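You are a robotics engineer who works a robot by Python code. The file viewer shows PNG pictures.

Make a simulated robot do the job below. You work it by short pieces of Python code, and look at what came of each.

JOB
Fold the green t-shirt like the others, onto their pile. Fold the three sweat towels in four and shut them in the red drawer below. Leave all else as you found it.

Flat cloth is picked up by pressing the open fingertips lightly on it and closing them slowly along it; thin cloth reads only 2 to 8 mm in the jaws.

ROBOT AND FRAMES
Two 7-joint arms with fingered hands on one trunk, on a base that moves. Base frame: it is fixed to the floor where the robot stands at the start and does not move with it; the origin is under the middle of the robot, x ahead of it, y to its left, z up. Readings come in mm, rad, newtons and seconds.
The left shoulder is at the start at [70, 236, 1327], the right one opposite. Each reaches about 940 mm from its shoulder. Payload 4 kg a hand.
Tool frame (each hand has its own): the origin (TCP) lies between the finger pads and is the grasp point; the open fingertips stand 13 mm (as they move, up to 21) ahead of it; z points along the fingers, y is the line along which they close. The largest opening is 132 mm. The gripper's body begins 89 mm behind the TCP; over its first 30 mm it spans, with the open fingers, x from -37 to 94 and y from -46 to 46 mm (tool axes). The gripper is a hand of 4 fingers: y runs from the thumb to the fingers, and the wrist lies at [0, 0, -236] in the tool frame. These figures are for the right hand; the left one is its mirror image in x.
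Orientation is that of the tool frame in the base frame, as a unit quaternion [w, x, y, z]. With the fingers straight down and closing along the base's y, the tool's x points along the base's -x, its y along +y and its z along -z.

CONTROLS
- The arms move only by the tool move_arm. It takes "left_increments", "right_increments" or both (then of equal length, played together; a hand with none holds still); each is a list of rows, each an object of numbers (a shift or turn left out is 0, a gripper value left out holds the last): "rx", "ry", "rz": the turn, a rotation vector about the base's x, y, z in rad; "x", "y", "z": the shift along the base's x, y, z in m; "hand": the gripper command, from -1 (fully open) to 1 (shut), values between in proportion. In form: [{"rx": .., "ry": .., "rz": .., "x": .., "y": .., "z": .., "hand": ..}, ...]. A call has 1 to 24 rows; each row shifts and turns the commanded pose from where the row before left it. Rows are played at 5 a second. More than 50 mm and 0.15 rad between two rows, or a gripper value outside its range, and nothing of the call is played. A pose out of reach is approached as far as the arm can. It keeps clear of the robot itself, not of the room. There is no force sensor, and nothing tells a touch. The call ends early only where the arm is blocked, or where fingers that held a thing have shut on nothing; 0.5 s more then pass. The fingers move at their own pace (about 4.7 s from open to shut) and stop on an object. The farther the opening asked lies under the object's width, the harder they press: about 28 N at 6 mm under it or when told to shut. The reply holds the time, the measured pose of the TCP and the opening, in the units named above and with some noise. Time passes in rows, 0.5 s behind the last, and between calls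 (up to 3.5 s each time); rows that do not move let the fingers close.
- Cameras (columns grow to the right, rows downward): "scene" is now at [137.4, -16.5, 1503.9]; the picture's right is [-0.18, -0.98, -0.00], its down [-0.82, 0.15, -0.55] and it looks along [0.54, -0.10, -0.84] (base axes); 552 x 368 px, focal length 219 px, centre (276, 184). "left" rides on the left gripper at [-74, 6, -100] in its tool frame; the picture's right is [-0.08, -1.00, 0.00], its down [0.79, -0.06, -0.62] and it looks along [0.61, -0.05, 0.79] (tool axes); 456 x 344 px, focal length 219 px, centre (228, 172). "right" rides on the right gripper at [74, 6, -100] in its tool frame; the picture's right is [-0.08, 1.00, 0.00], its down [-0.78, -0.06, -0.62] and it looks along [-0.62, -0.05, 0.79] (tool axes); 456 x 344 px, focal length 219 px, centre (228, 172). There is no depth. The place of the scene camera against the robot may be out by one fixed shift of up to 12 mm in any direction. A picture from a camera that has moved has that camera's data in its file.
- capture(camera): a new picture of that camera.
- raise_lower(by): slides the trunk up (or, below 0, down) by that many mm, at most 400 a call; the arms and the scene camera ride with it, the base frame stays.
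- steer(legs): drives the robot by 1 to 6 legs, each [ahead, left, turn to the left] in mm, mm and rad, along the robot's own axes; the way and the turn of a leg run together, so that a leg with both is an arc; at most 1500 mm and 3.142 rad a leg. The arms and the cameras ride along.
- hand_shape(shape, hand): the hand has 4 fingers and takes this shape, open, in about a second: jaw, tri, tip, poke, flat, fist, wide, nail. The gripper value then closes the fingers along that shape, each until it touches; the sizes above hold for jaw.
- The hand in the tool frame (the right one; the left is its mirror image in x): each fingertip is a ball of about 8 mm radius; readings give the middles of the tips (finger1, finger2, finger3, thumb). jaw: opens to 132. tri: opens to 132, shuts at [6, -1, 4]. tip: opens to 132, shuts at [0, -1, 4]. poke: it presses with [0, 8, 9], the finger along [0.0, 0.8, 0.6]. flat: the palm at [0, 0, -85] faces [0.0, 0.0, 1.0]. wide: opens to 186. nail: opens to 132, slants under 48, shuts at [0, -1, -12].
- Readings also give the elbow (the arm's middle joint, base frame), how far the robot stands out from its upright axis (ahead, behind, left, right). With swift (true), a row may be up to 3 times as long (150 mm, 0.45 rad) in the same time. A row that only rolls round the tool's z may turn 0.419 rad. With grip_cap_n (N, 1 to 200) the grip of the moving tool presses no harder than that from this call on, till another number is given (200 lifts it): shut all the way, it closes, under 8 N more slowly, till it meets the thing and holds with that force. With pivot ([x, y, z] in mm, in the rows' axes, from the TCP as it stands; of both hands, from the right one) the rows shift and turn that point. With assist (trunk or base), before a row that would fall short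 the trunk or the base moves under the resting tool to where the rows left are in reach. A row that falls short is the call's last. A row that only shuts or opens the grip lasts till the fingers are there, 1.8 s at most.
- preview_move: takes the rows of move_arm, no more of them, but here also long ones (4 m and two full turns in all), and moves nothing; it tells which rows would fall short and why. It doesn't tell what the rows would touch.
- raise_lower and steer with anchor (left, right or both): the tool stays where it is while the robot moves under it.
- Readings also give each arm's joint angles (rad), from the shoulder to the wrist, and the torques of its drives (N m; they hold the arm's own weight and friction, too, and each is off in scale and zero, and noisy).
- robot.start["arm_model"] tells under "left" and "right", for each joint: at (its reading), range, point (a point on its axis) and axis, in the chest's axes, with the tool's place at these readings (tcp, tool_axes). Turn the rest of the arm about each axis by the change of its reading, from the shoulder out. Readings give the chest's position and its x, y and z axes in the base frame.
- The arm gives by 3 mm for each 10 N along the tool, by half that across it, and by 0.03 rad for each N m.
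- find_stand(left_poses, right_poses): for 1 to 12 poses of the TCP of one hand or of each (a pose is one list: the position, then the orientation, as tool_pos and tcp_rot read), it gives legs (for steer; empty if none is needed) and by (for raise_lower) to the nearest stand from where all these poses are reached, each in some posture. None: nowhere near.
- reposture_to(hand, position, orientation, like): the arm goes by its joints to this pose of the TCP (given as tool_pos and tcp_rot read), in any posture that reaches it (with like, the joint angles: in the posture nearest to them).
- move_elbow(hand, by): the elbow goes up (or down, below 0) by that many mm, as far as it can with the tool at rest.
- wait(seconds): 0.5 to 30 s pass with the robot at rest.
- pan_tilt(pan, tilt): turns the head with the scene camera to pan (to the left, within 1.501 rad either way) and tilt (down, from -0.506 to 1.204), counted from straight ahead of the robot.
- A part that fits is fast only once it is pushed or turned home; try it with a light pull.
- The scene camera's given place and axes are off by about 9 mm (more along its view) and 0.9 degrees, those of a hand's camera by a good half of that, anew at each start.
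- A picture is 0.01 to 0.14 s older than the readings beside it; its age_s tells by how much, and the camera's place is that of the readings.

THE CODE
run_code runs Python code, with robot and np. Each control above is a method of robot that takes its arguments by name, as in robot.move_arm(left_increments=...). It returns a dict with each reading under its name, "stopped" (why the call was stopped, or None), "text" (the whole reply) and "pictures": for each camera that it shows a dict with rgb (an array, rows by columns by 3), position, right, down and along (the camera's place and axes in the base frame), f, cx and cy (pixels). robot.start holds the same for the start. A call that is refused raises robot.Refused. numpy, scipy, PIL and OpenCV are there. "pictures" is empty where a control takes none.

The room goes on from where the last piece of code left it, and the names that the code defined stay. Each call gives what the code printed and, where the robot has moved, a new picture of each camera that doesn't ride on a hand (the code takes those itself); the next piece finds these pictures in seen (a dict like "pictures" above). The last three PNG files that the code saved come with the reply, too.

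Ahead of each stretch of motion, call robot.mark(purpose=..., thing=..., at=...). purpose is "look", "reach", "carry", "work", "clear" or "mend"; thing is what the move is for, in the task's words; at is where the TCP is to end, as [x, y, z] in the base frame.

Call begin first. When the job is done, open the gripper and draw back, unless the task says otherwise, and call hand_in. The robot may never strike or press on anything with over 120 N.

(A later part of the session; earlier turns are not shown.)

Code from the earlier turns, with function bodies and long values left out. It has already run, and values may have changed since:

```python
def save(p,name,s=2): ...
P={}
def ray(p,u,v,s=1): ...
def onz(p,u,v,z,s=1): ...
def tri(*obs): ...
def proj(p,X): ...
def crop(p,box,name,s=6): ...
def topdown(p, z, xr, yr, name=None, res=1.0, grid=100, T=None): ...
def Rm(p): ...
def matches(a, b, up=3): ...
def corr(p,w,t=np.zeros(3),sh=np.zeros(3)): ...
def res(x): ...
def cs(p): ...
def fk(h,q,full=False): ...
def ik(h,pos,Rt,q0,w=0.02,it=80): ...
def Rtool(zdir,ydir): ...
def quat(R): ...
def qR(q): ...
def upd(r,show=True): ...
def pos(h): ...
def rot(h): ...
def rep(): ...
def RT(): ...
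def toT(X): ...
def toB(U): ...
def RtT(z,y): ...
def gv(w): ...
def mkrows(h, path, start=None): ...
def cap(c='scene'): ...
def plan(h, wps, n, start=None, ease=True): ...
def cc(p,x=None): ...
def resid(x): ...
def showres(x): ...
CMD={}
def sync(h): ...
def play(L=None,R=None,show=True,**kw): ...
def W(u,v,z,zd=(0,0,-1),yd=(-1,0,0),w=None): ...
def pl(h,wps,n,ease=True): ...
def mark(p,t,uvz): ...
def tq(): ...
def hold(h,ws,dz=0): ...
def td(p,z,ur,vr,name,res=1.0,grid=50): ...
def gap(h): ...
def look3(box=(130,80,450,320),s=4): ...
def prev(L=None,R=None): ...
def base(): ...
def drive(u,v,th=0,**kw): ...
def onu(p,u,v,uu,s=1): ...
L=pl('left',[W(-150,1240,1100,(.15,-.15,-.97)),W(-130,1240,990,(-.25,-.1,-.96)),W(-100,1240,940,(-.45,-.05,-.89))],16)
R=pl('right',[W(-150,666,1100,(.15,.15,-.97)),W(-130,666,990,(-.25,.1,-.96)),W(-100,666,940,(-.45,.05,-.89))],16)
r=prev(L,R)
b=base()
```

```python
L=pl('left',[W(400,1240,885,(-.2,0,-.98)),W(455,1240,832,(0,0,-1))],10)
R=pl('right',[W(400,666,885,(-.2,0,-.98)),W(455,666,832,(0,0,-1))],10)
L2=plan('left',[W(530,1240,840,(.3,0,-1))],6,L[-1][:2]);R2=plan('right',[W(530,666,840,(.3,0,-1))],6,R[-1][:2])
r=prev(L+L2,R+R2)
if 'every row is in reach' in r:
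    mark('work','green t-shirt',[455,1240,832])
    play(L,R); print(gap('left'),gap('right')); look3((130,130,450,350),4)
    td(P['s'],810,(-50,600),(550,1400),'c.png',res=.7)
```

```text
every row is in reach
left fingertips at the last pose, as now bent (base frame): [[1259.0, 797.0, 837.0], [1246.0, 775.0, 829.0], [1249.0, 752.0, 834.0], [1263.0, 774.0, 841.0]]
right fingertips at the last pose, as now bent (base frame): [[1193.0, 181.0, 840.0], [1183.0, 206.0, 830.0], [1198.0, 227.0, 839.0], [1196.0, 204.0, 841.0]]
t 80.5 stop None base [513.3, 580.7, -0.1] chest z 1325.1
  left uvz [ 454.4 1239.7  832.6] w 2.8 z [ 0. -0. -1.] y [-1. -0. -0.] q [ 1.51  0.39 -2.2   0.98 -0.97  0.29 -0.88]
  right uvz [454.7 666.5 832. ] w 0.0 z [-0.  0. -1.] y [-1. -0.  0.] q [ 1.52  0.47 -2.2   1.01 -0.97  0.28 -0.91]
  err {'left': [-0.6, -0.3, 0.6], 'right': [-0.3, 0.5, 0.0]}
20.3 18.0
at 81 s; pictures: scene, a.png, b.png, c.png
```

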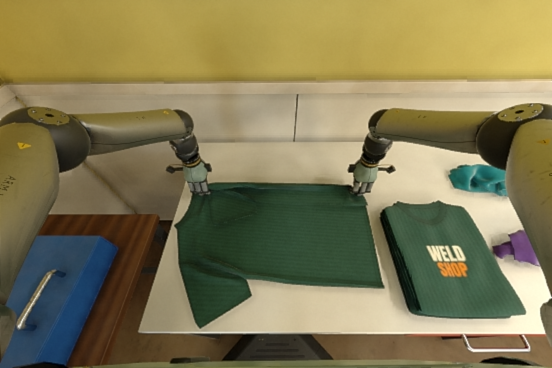

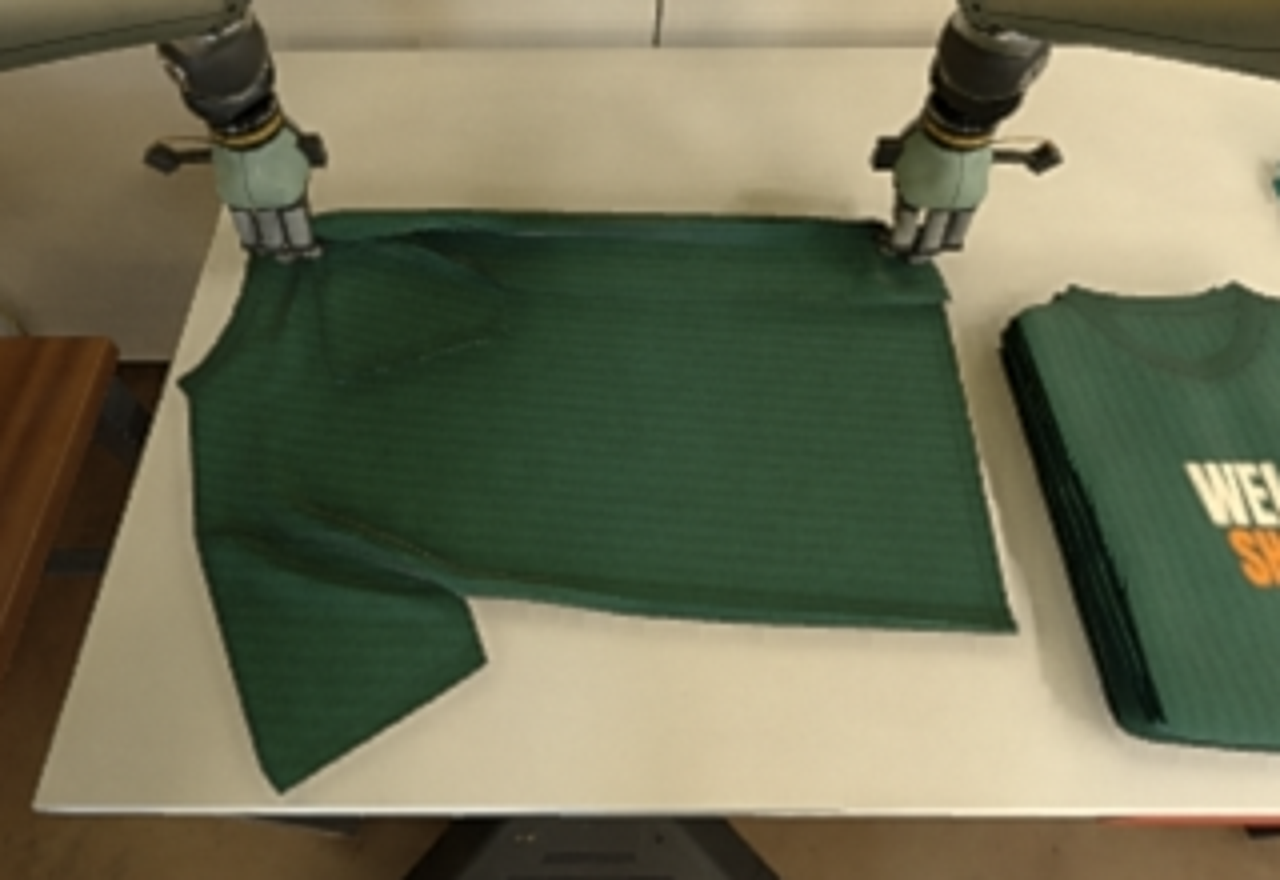

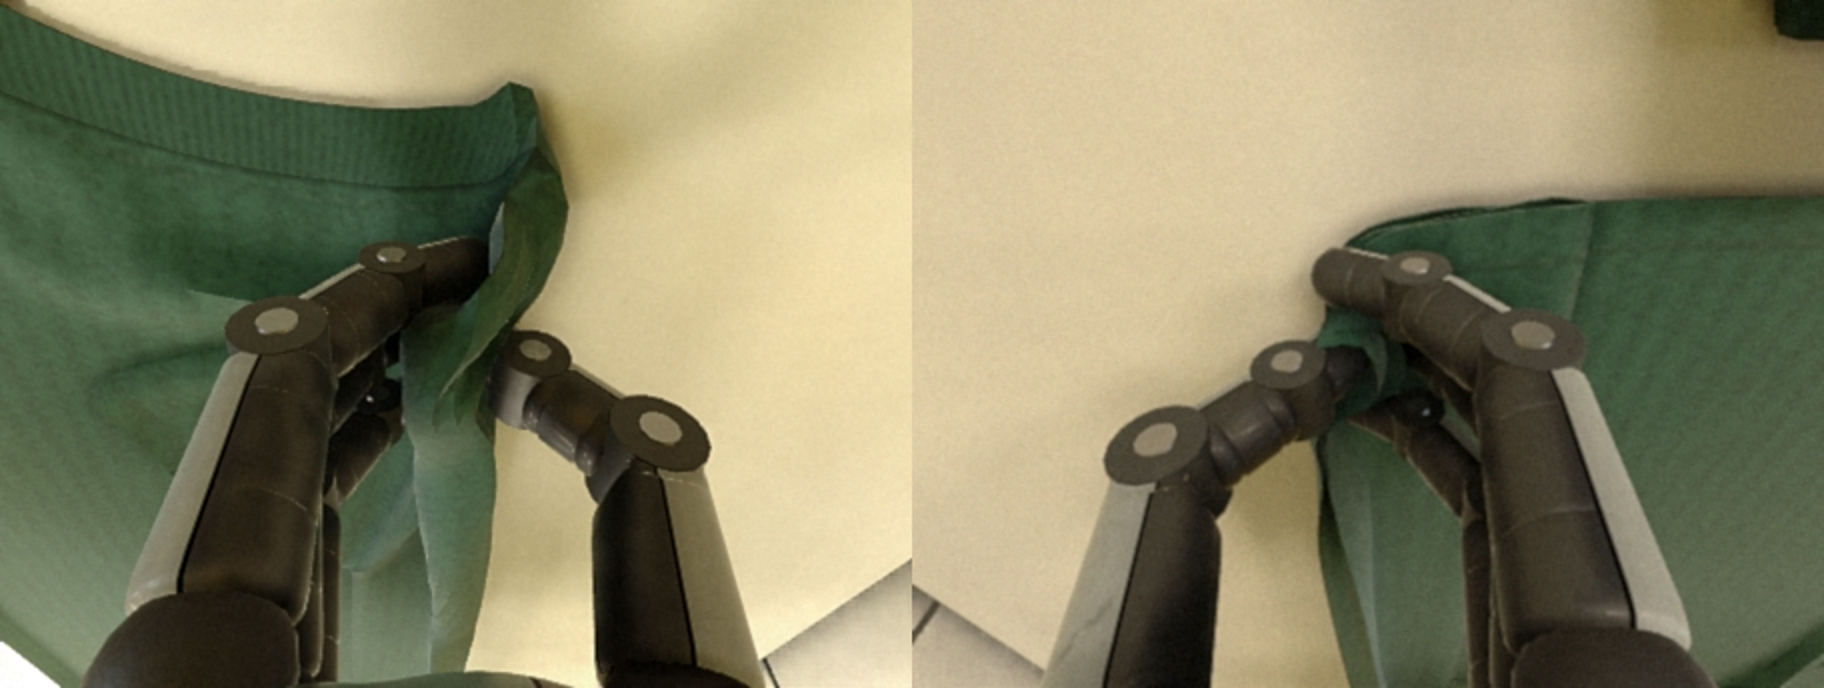

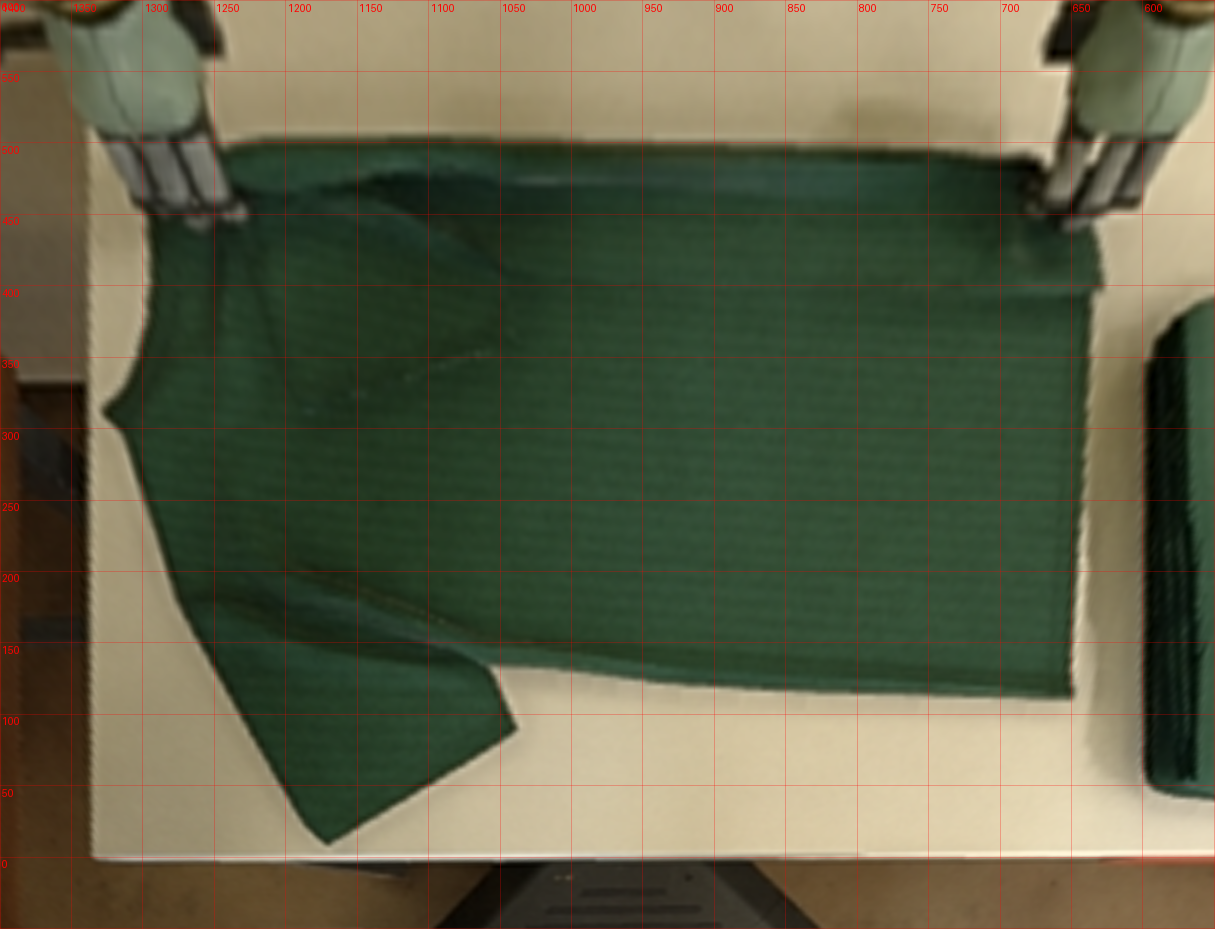

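```python
mark('clear','green t-shirt',[520,1240,900])
L=hold('left',[30,30,30,30]);R=hold('right',[30,30,30,30])
L+=pl('left',[W(495,1240,834,(.12,0,-1),w=34),W(525,1240,846,(.25,0,-1),w=40),W(530,1240,900,(.3,0,-1),w=50)],10)
R+=pl('right',[W(495,666,832,(.12,0,-1),w=34),W(522,666,844,(.25,0,-1),w=40),W(527,666,900,(.3,0,-1),w=50)],10)
play(L,R); look3((130,130,450,350),4); td(P['s'],810,(-50,600),(550,1400),'c.png',res=.7)
```

```text
t 85.1 stop None base [513.4, 580.7, -0.1] chest z 1325.1
  left uvz [ 528.2 1239.   900.3] w 49.6 z [ 0.29  0.01 -0.96] y [-0.96 -0.   -0.29] q [ 1.61  0.48 -2.13  1.13 -0.86  0.06 -0.85]
  right uvz [525.8 666.  900.6] w 49.0 z [ 0.29  0.   -0.96] y [-0.96 -0.   -0.29] q [ 1.62  0.58 -2.13  1.18 -0.85  0.05 -0.88]
  err {'left': [-1.8, -1.0, 0.3], 'right': [-1.2, 0.0, 0.6]}
at 85 s; pictures: scene, a.png, b.png, c.png
```

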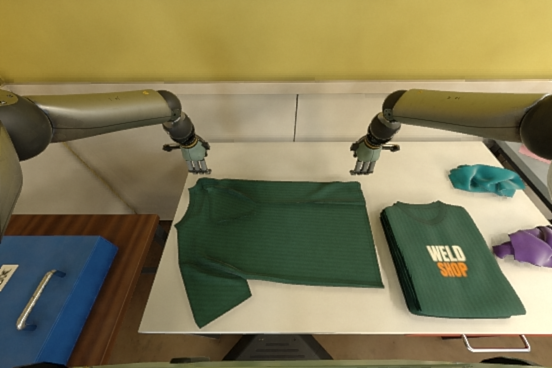

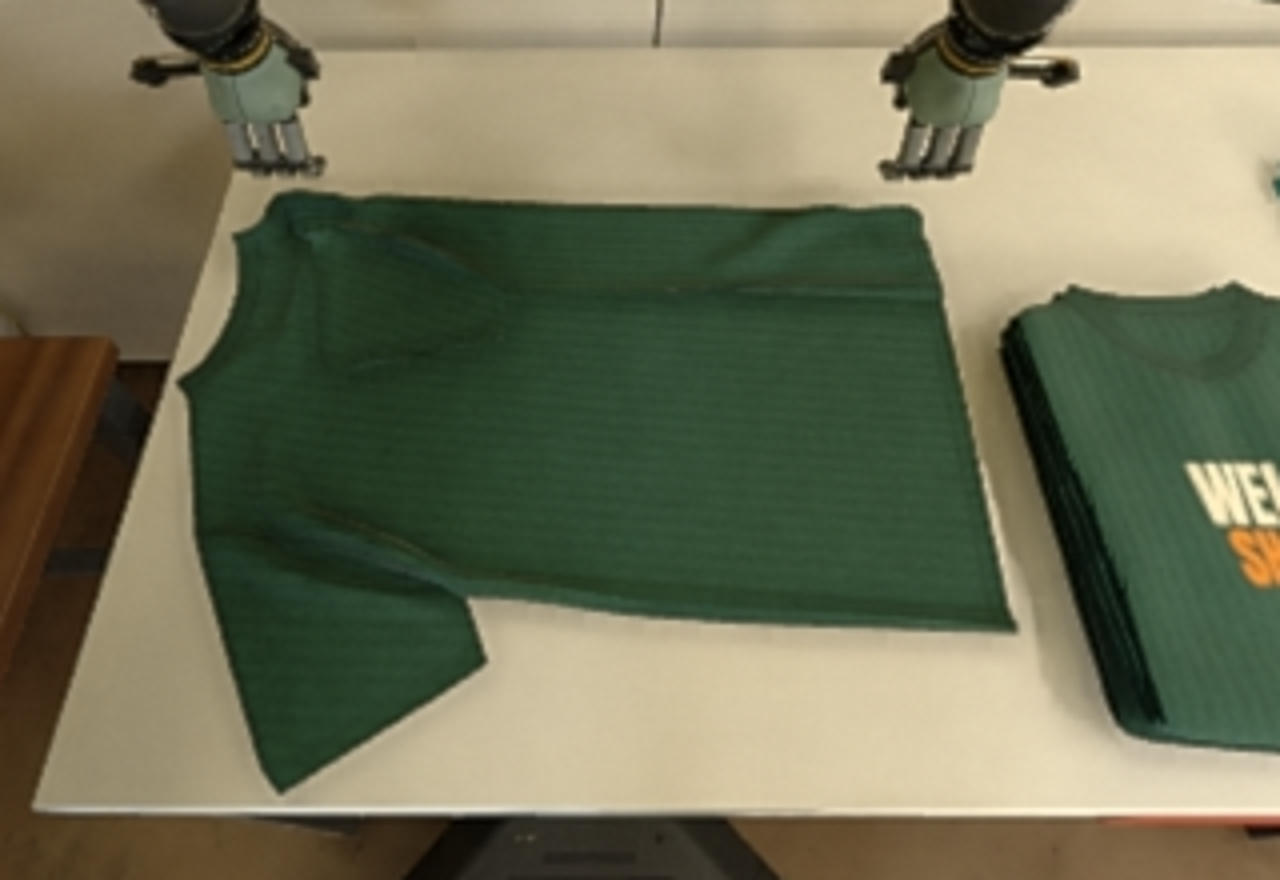

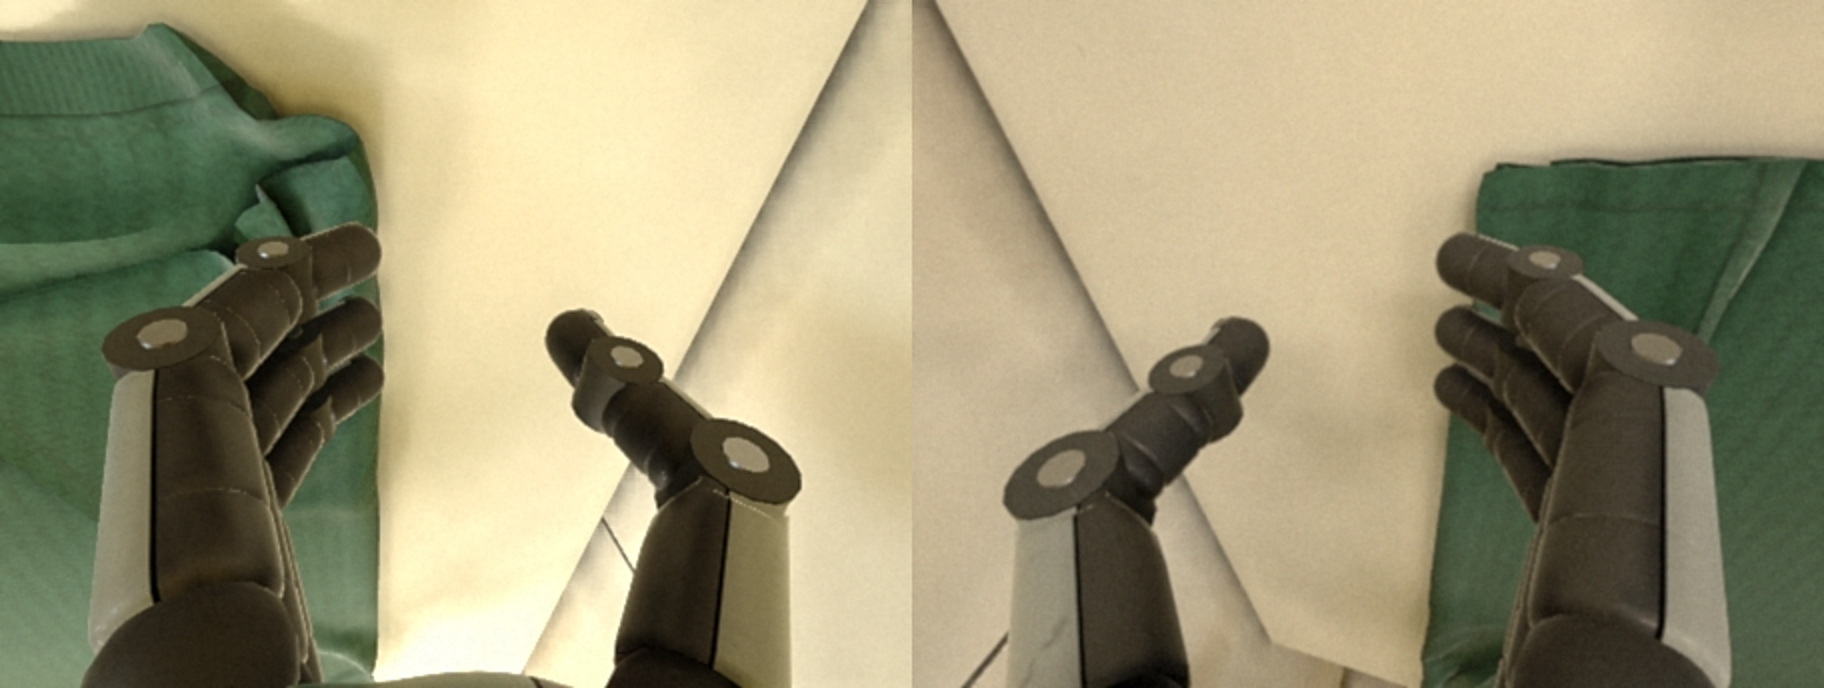

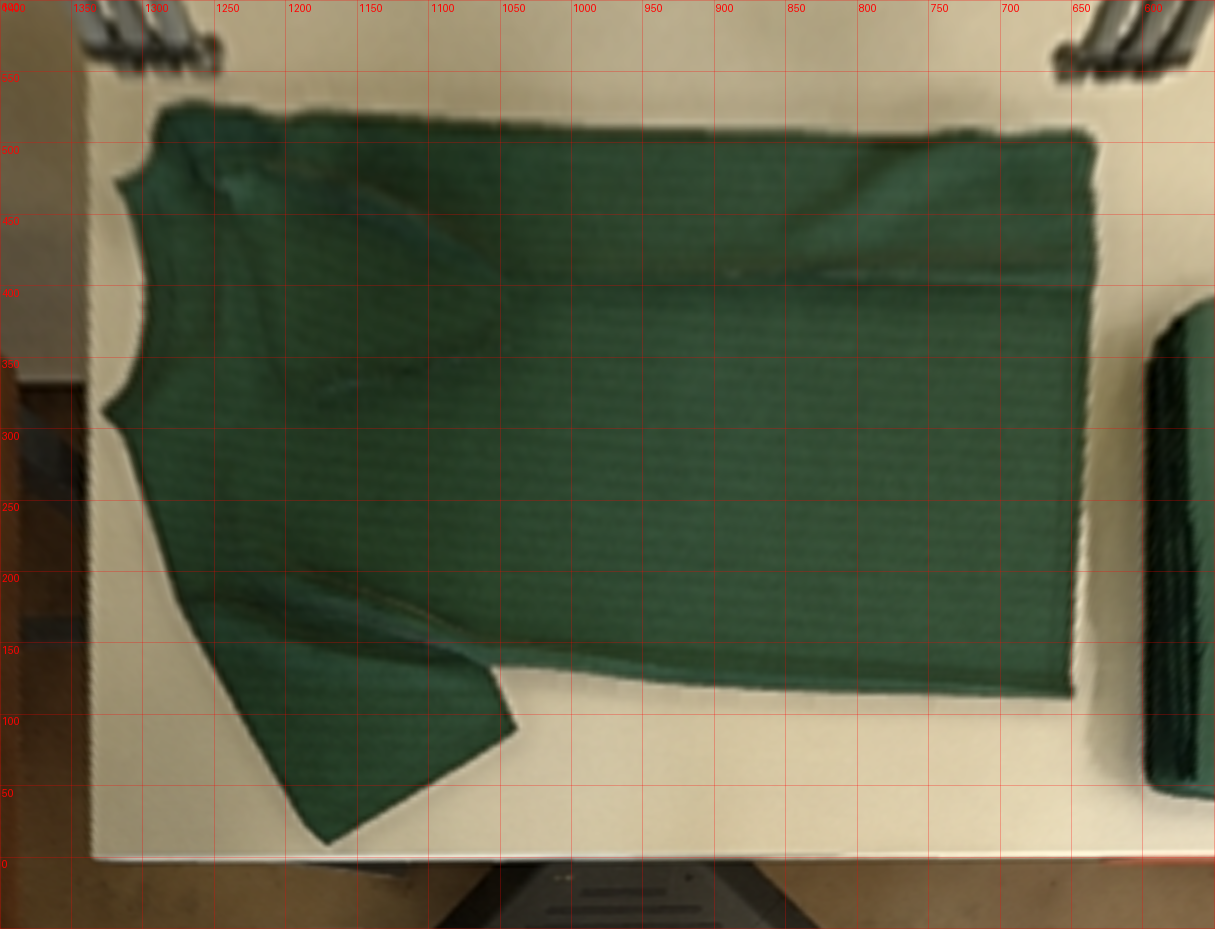

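```python
L=pl('left',[W(300,1200,915,w=66),W(110,1165,880,w=66),W(76,1162,848,w=66)],16)
R=pl('right',[W(330,675,905,w=66),W(165,684,875,w=66),W(145,684,848,w=66)],16)
r=prev(L,R)
if 'every row is in reach' in r:
    mark('reach','near sleeve and hem corner of the green t-shirt',[76,1162,848])
    play(L,R); look3((130,130,450,368),4)
```

```text
every row is in reach
left fingertips at the last pose, as now bent (base frame): [[768.0, 773.0, 843.0], [765.0, 750.0, 843.0], [763.0, 727.0, 843.0], [832.0, 743.0, 846.0]]
right fingertips at the last pose, as now bent (base frame): [[778.0, 246.0, 843.0], [781.0, 269.0, 843.0], [784.0, 291.0, 843.0], [848.0, 261.0, 844.0]]
t 89.4 stop None base [513.3, 580.7, -0.1] chest z 1324.9
  left uvz [  75.  1160.9  848.9] w 65.2 z [ 0. -0. -1.] y [-1. -0. -0.] q [ 1.44  0.74 -2.18  2.4  -1.12 -0.58 -0.03]
  right uvz [143.8 683.9 849. ] w 65.2 z [ 0. -0. -1.] y [-1. -0. -0.] q [ 1.5   1.06 -2.14  2.25 -1.07 -0.42 -0.47]
  err {'left': [-1.0, -1.1, 0.9], 'right': [-1.2, -0.1, 1.0]}
at 89 s; pictures: scene, a.png, b.png
```

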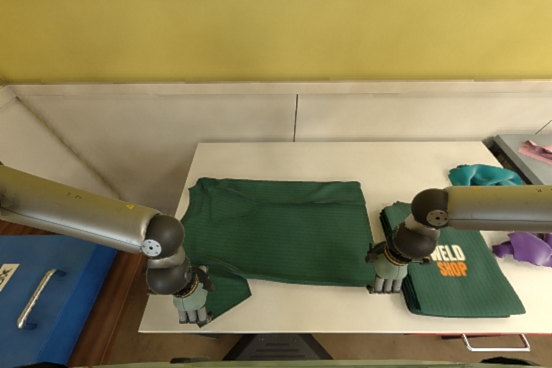

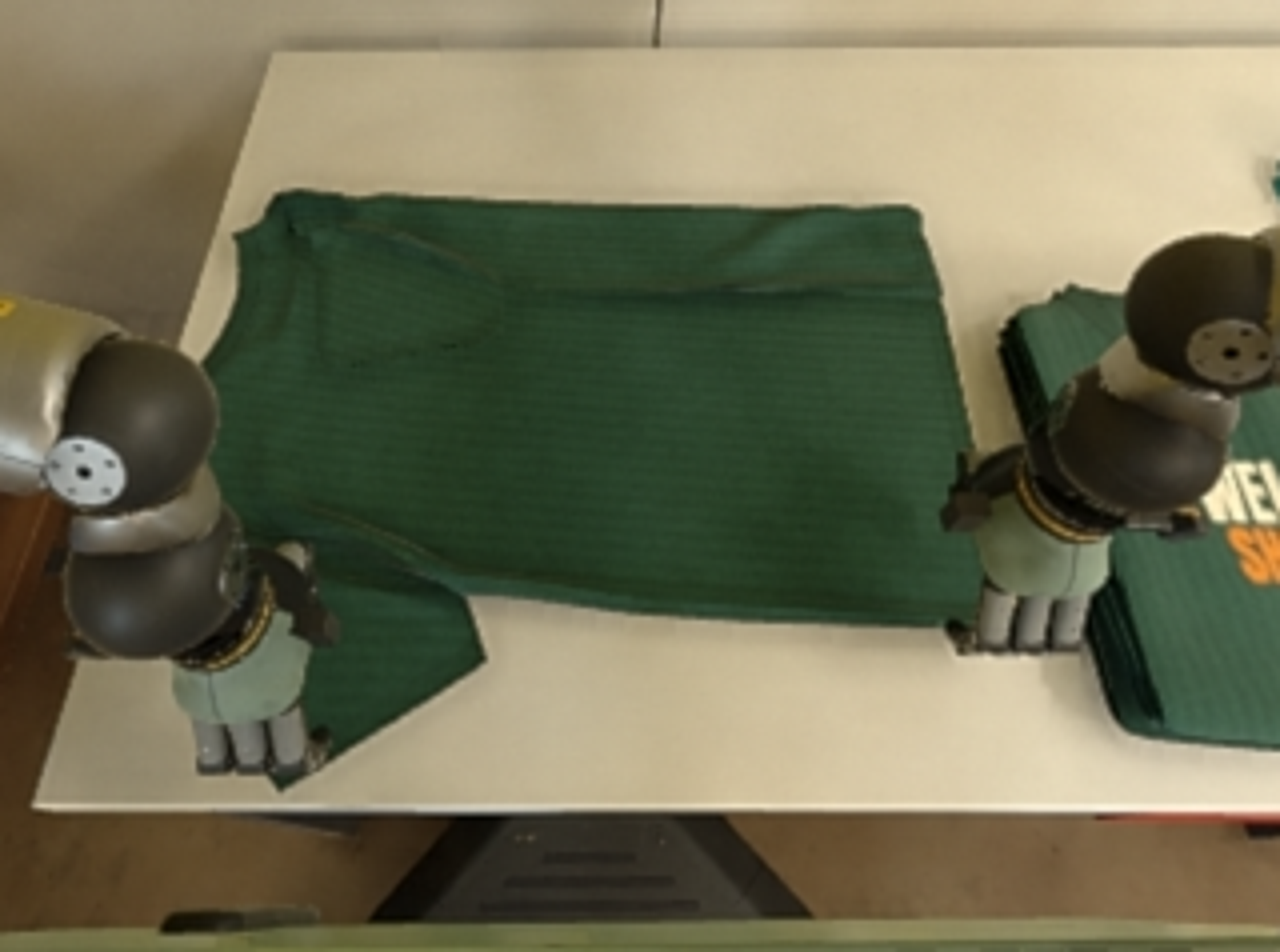

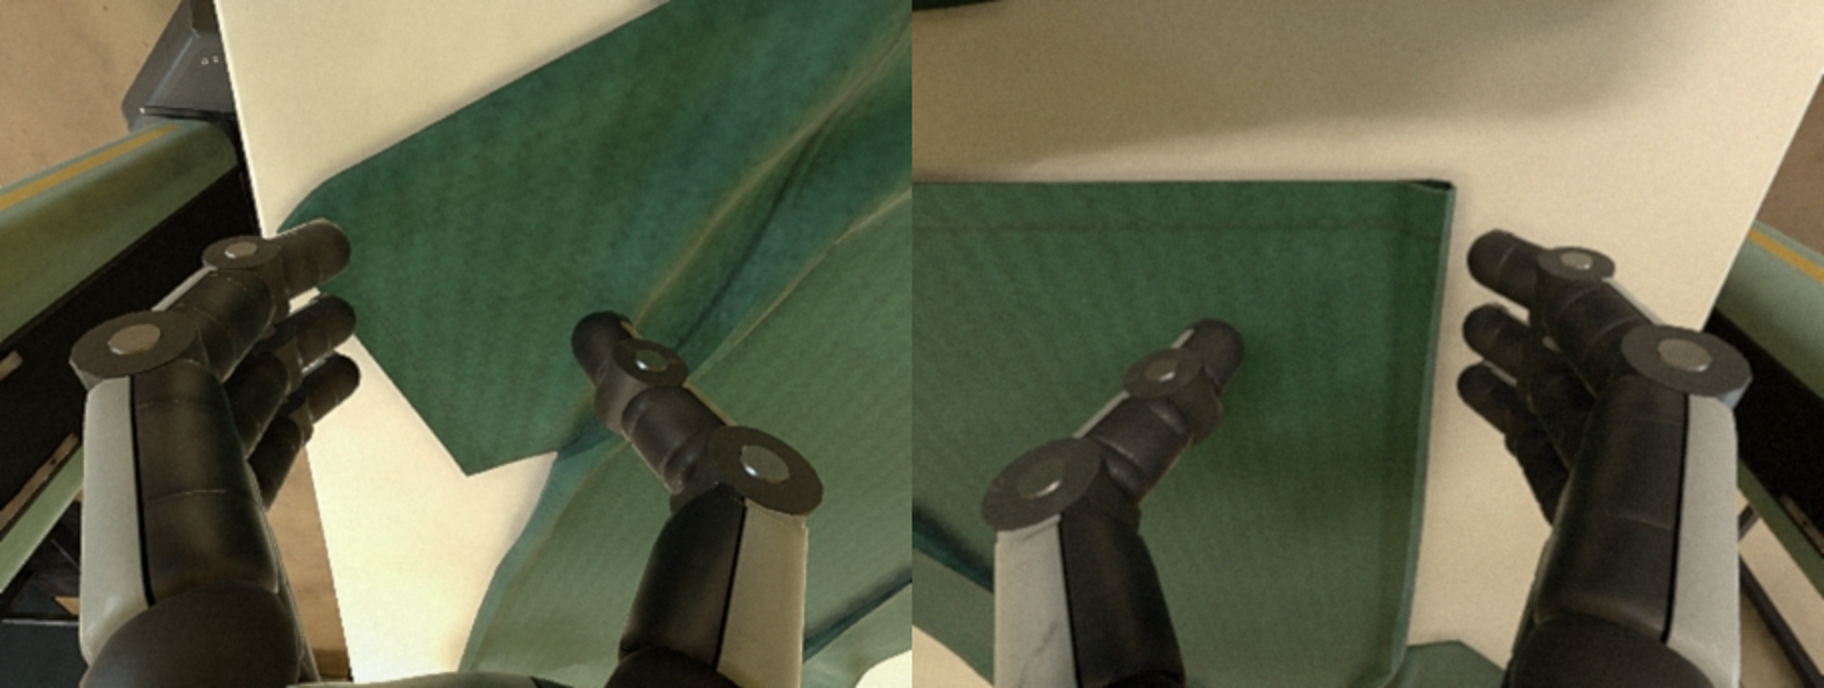

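```python
def closepath(h,w0,step=4.5,pin=0.5,extra=2):
    # pin=+0.5: thumb stays put; -0.5: fingers stay put; 0: centred
    p,R=CMD[h]; ws=list(np.linspace(w0-step,0,int(np.ceil(w0/step))))+[0]*extra; out=[]
    for i,w in enumerate(ws):
        wl=max(w,5) if i==0 else max(ws[i],5)
        out.append((p-R[:,1]*pin*(w0-wl),R,w))
    return out
print(toT(onz(cc(P['r']),1453-912,184,808,2)),toT(onz(cc(P['l']),468,475,808,2)),toT(onz(cc(P['l']),275,235,808,2)))
mark('work','near side of the green t-shirt',[76,1162,816])
play(pl('left',[W(76,1163,816,w=68)],5),pl('right',[W(147,682,816,w=70)],5))
play(closepath('left',68),closepath('right',70)); print(gap('left'),gap('right')); tq()
look3((130,130,450,368),4)
```

```text
[112.641 649.535 808.   ] [  90.524 1035.743  808.   ] [   9.868 1168.142  808.   ]
t 90.9 stop None base [513.4, 580.7, -0.1] chest z 1325.1
  left uvz [  74.9 1161.5  817.6] w 66.4 z [ 0. -0. -1.] y [-1. -0. -0.] q [ 1.36  0.74 -2.2   2.31 -1.05 -0.62 -0.13]
  right uvz [145.8 682.2 817.5] w 68.9 z [ 0.01 -0.   -1.  ] y [-1.   -0.   -0.01] q [ 1.42  1.04 -2.15  2.17 -0.99 -0.46 -0.54]
  err {'left': [-1.1, -1.5, 1.6], 'right': [-1.2, 0.2, 1.5]}
t 95.1 stop None base [513.4, 580.7, -0.1] chest z 1325.0
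  left uvz [ 106.  1162.1  817.7] w 5.6 z [ 0. -0. -1.] y [-1. -0. -0.] q [ 1.38  0.74 -2.16  2.24 -1.05 -0.55 -0.19]
  right uvz [179.1 683.1 817.6] w 8.7 z [ 0. -0. -1.] y [-1. -0. -0.] q [ 1.43  1.   -2.12  2.08 -1.   -0.38 -0.56]
  err {'left': [-1.5, -0.9, 1.7], 'right': [-0.4, 1.1, 1.6]}
18.9 21.7
  tq left [12.79, 2.25, 4.83, 2.63, -0.09, -0.05, 0.08] [[-22.4, 4.1, 1.7], [0.4, 13.9, 5.2], [23.4, 4.1, 2.1], [0.1, -4.4, 0.6]]
  tq right [14.17, 1.11, 5.78, 1.67, -0.47, -0.2, 0.1] [[22.6, 9.2, 3.2], [-0.4, 14.3, 4.4], [-22.8, 10.3, 4.0], [-0.1, -7.2, 1.3]]
at 95 s; pictures: scene, a.png, b.png
```

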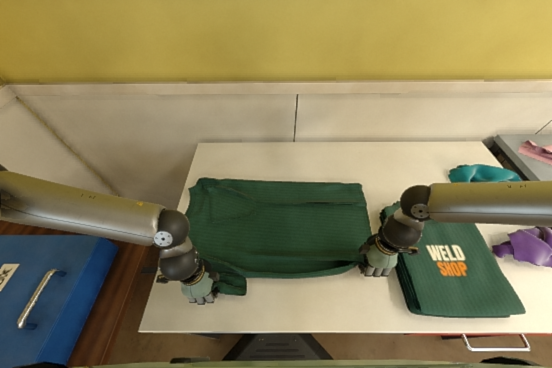

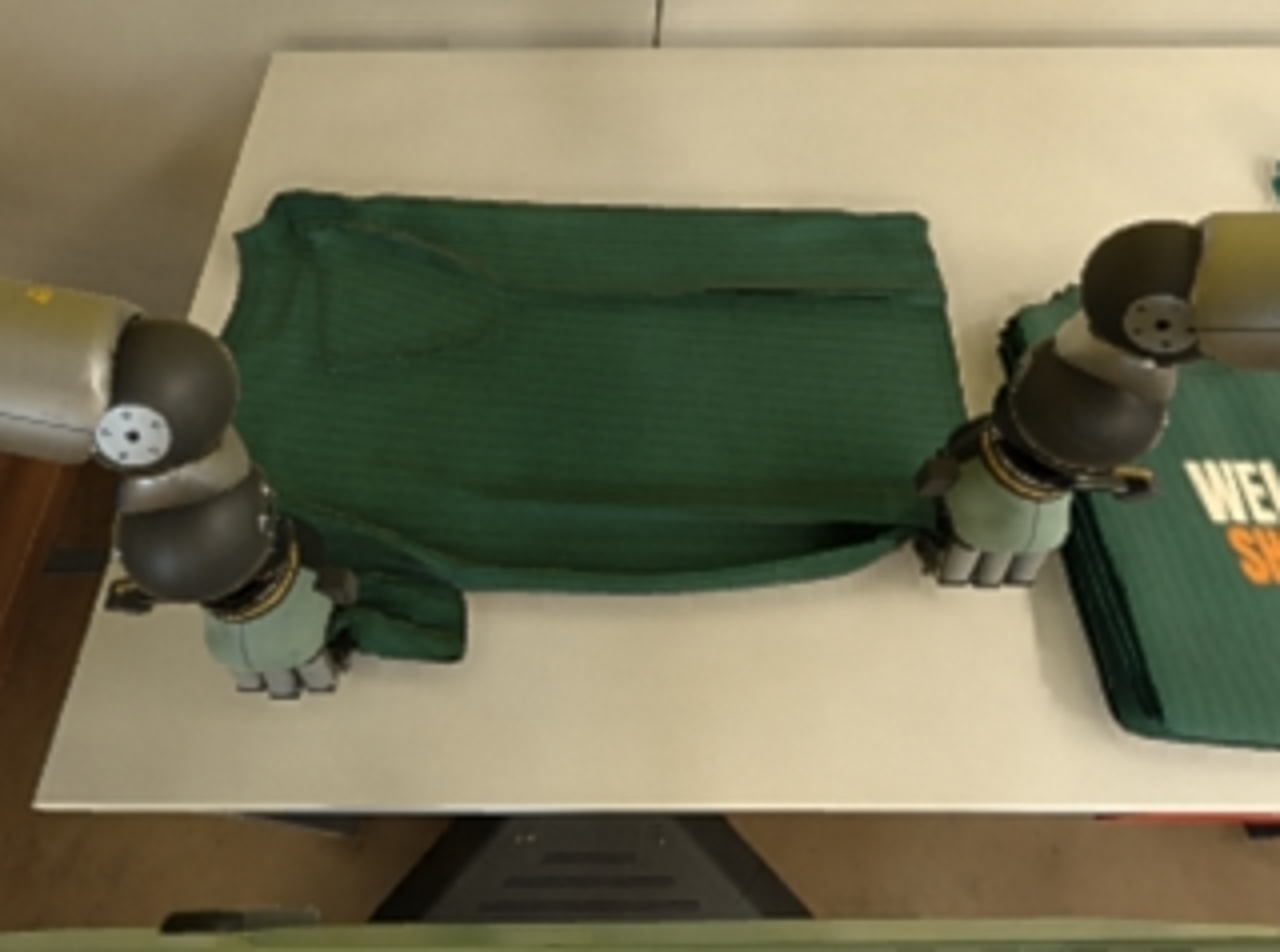

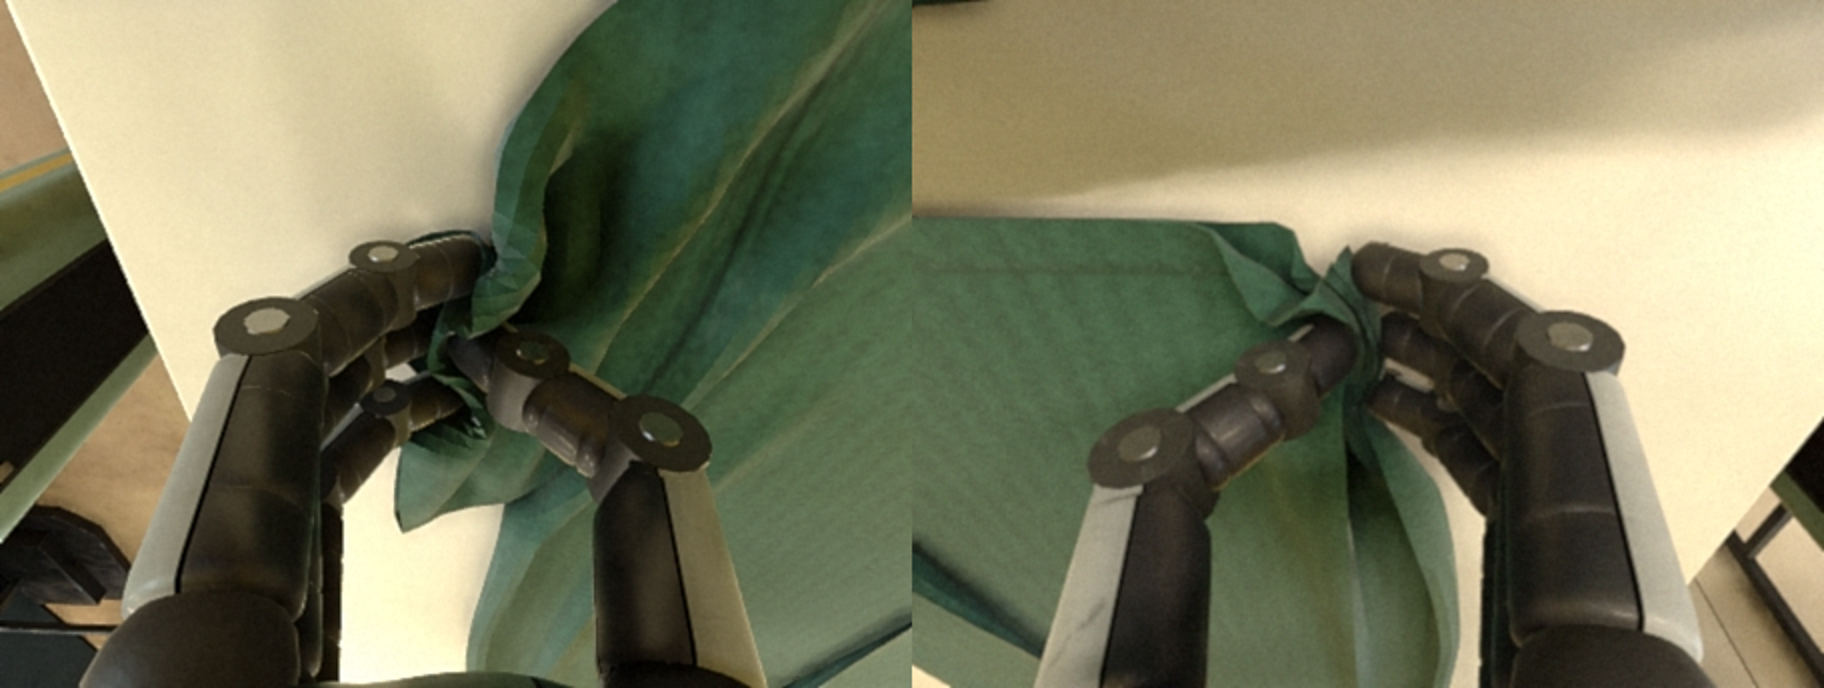

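```python
def arc(p0,p1,hgt,ts,z0=None,zd0=(0,0,-1),zd1=(0,0,-1),yd=(-1,0,0)):
    p0=np.array(p0,float);p1=np.array(p1,float);out=[]
    for t in ts:
        a=np.pi*t; s=(1-np.cos(a))/2; p=p0+(p1-p0)*s; p[2]+=hgt*np.sin(a)
        out.append(W(*p,np.array(zd0)*(1-t)+np.array(zd1)*t,yd))
    return out
mark('work','near side of the green t-shirt',[380,1151,835])
ts=np.linspace(0,1,19)[1:]
AL=arc((107.5,1163,818),(378,1151,832),112,ts,zd1=(-.3,0,-1)); AR=arc((179.5,682,818),(264,680,830),34,ts,zd1=(-.3,0,-1))
play(AL[:14],AR[:14]); print(gap('left'),gap('right'))
look3((130,130,450,368),4); td(P['s'],810,(-50,600),(550,1400),'c.png',res=.7)
```

```text
t 98.5 stop None base [513.4, 580.7, -0.1] chest z 1328.5
  left uvz [ 344.9 1151.8  903.2] w 1.4 z [-0.22 -0.   -0.97] y [-0.97 -0.    0.22] q [ 1.61  0.41 -2.05  1.36 -1.26  0.31 -0.65]
  right uvz [253.5 681.5 851.3] w 6.4 z [-0.23  0.   -0.97] y [-0.97  0.    0.23] q [ 1.52  0.79 -2.05  1.7  -1.2   0.08 -0.66]
  err {'left': [-1.4, -0.6, 0.8], 'right': [-0.6, 1.2, 0.8]}
17.9 22.6
at 99 s; pictures: scene, a.png, b.png, c.png
```

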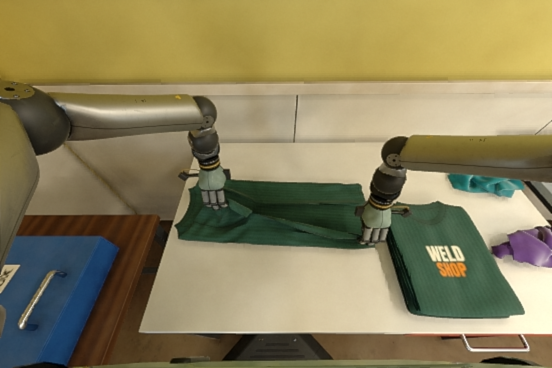

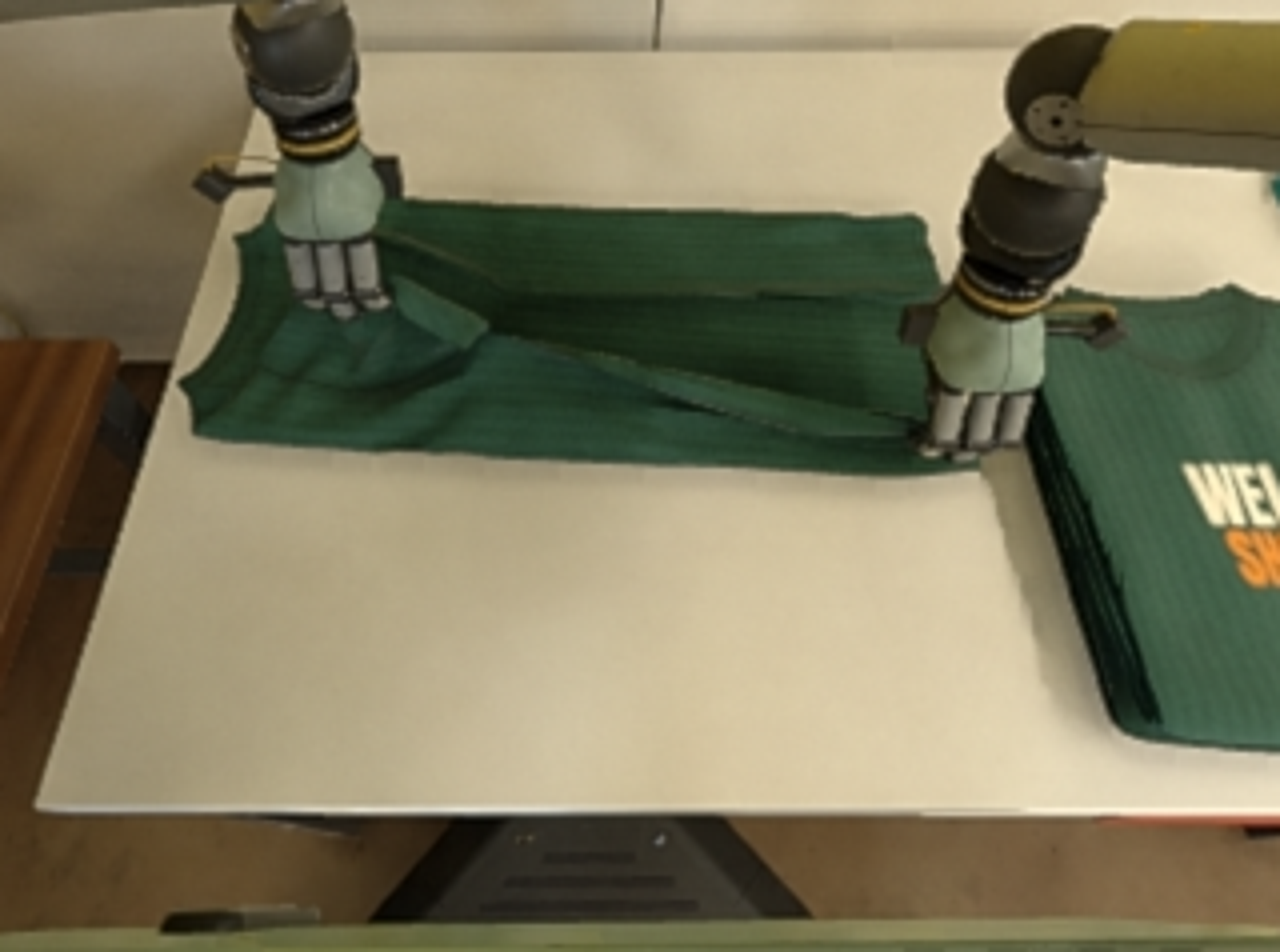

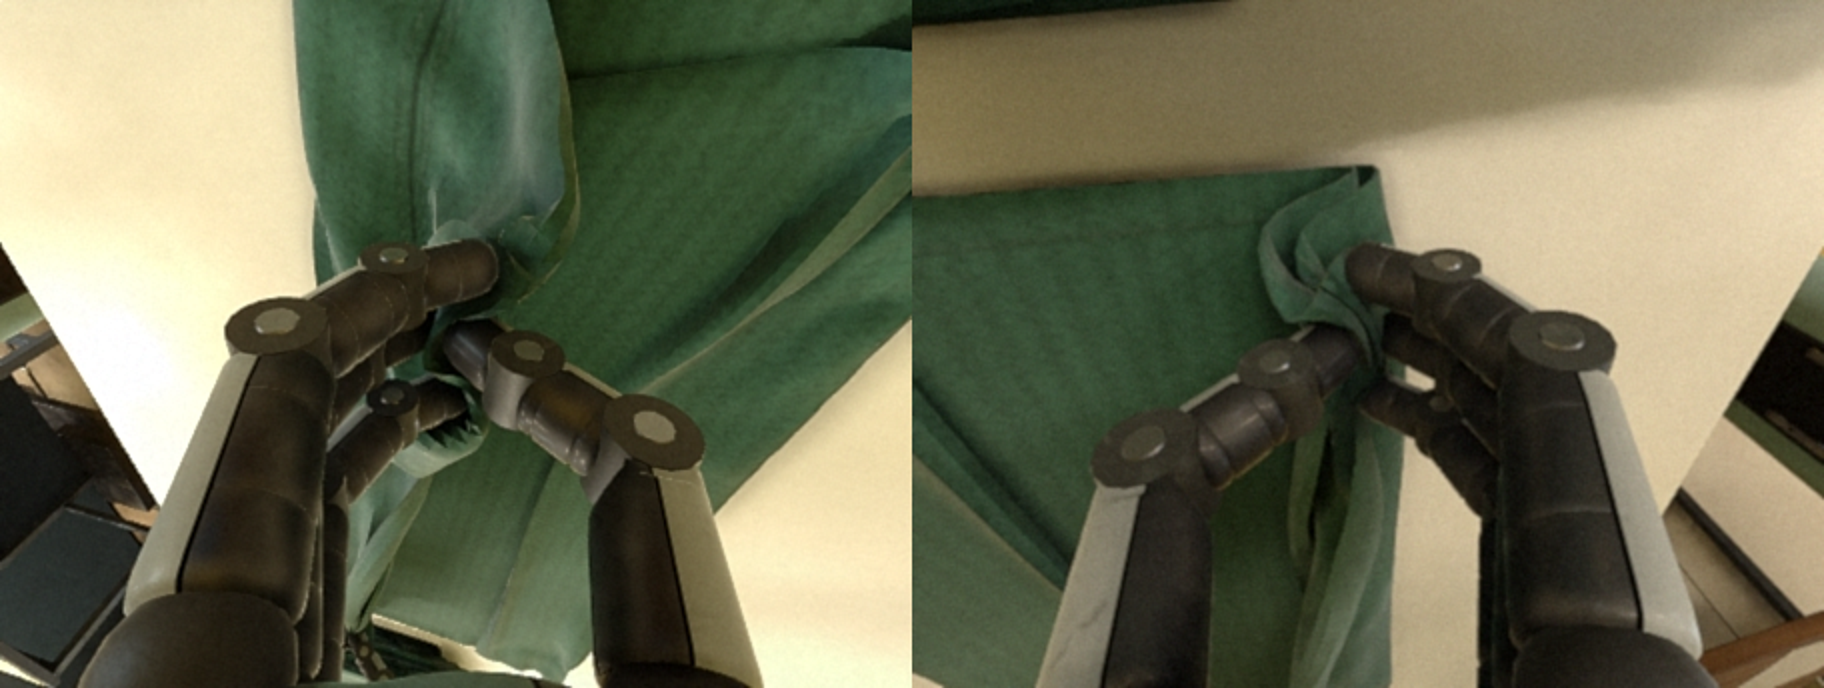

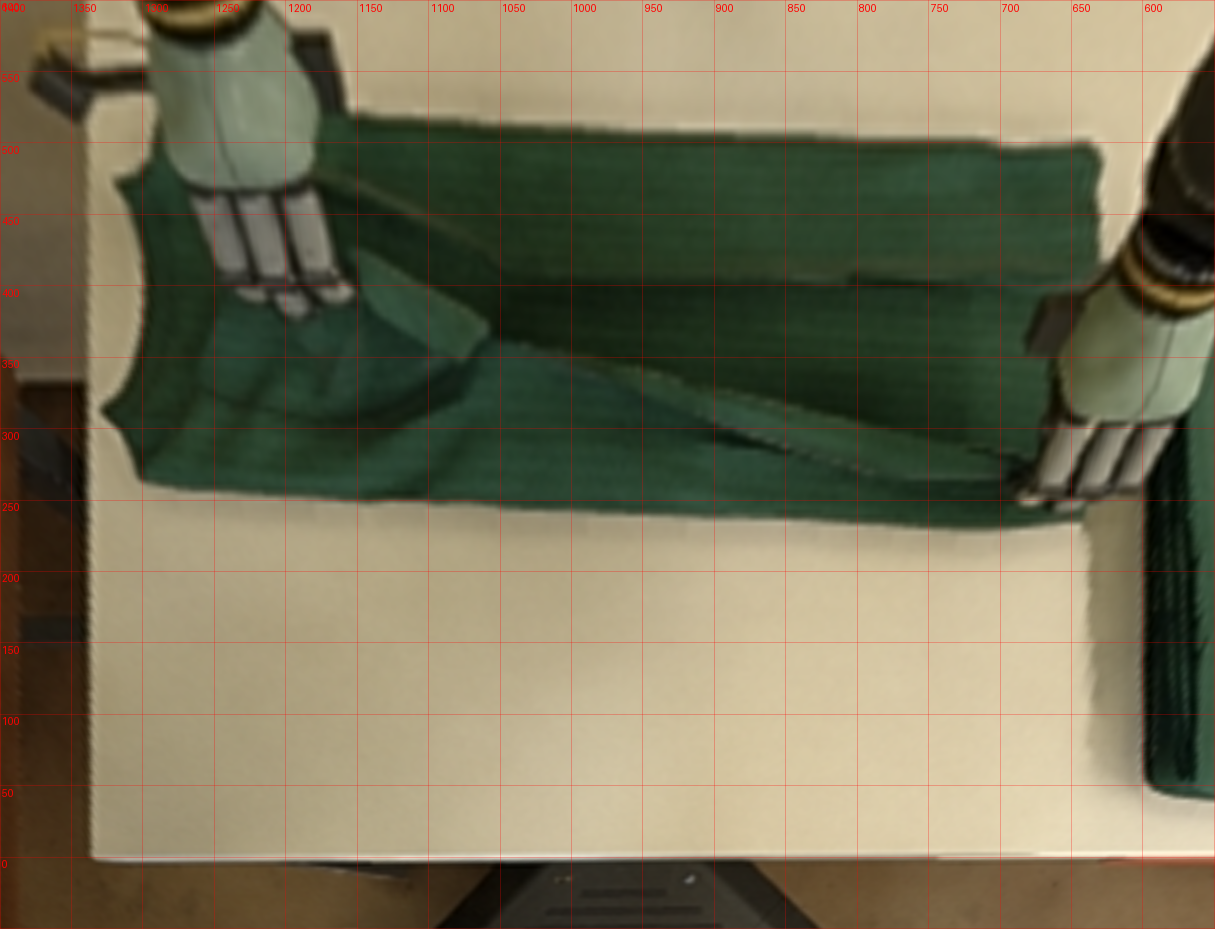

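```python
zd=(-.3,0,-1)
L=pl('left',[W(364,1151,868,zd),W(371,1151,838,zd)],5); R=pl('right',[W(258,680,842,zd),W(259,680,832,zd)],5)
play(L,R,show=False)
mark('clear','green t-shirt',[450,1151,900])
L=hold('left',[30]*4);R=hold('right',[30]*4)
L+=pl('left',[W(410,1151,838,(-.15,0,-1),w=34),W(440,1151,848,w=40),W(445,1165,905,w=50)],10)
R+=pl('right',[W(300,680,829,(-.15,0,-1),w=34),W(335,680,836,w=40),W(345,700,905,w=50)],10)
play(L,R); look3((130,130,450,368),4); td(P['s'],810,(-50,600),(550,1400),'c.png',res=.7)
```

```text
t 104.8 stop None base [513.3, 580.7, -0.1] chest z 1325.3
  left uvz [ 442.6 1165.2  905.9] w 50.1 z [ 0.  0. -1.] y [-1. -0. -0.] q [ 1.63  0.36 -2.09  1.18 -1.12  0.23 -0.73]
  right uvz [345.1 700.2 905.8] w 49.6 z [ 0.  0. -1.] y [-1. -0. -0.] q [ 1.64  0.77 -2.01  1.69 -1.17 -0.   -0.64]
  err {'left': [-2.4, 0.2, 0.9], 'right': [0.1, 0.2, 0.8]}
at 105 s; pictures: scene, a.png, b.png, c.png
```

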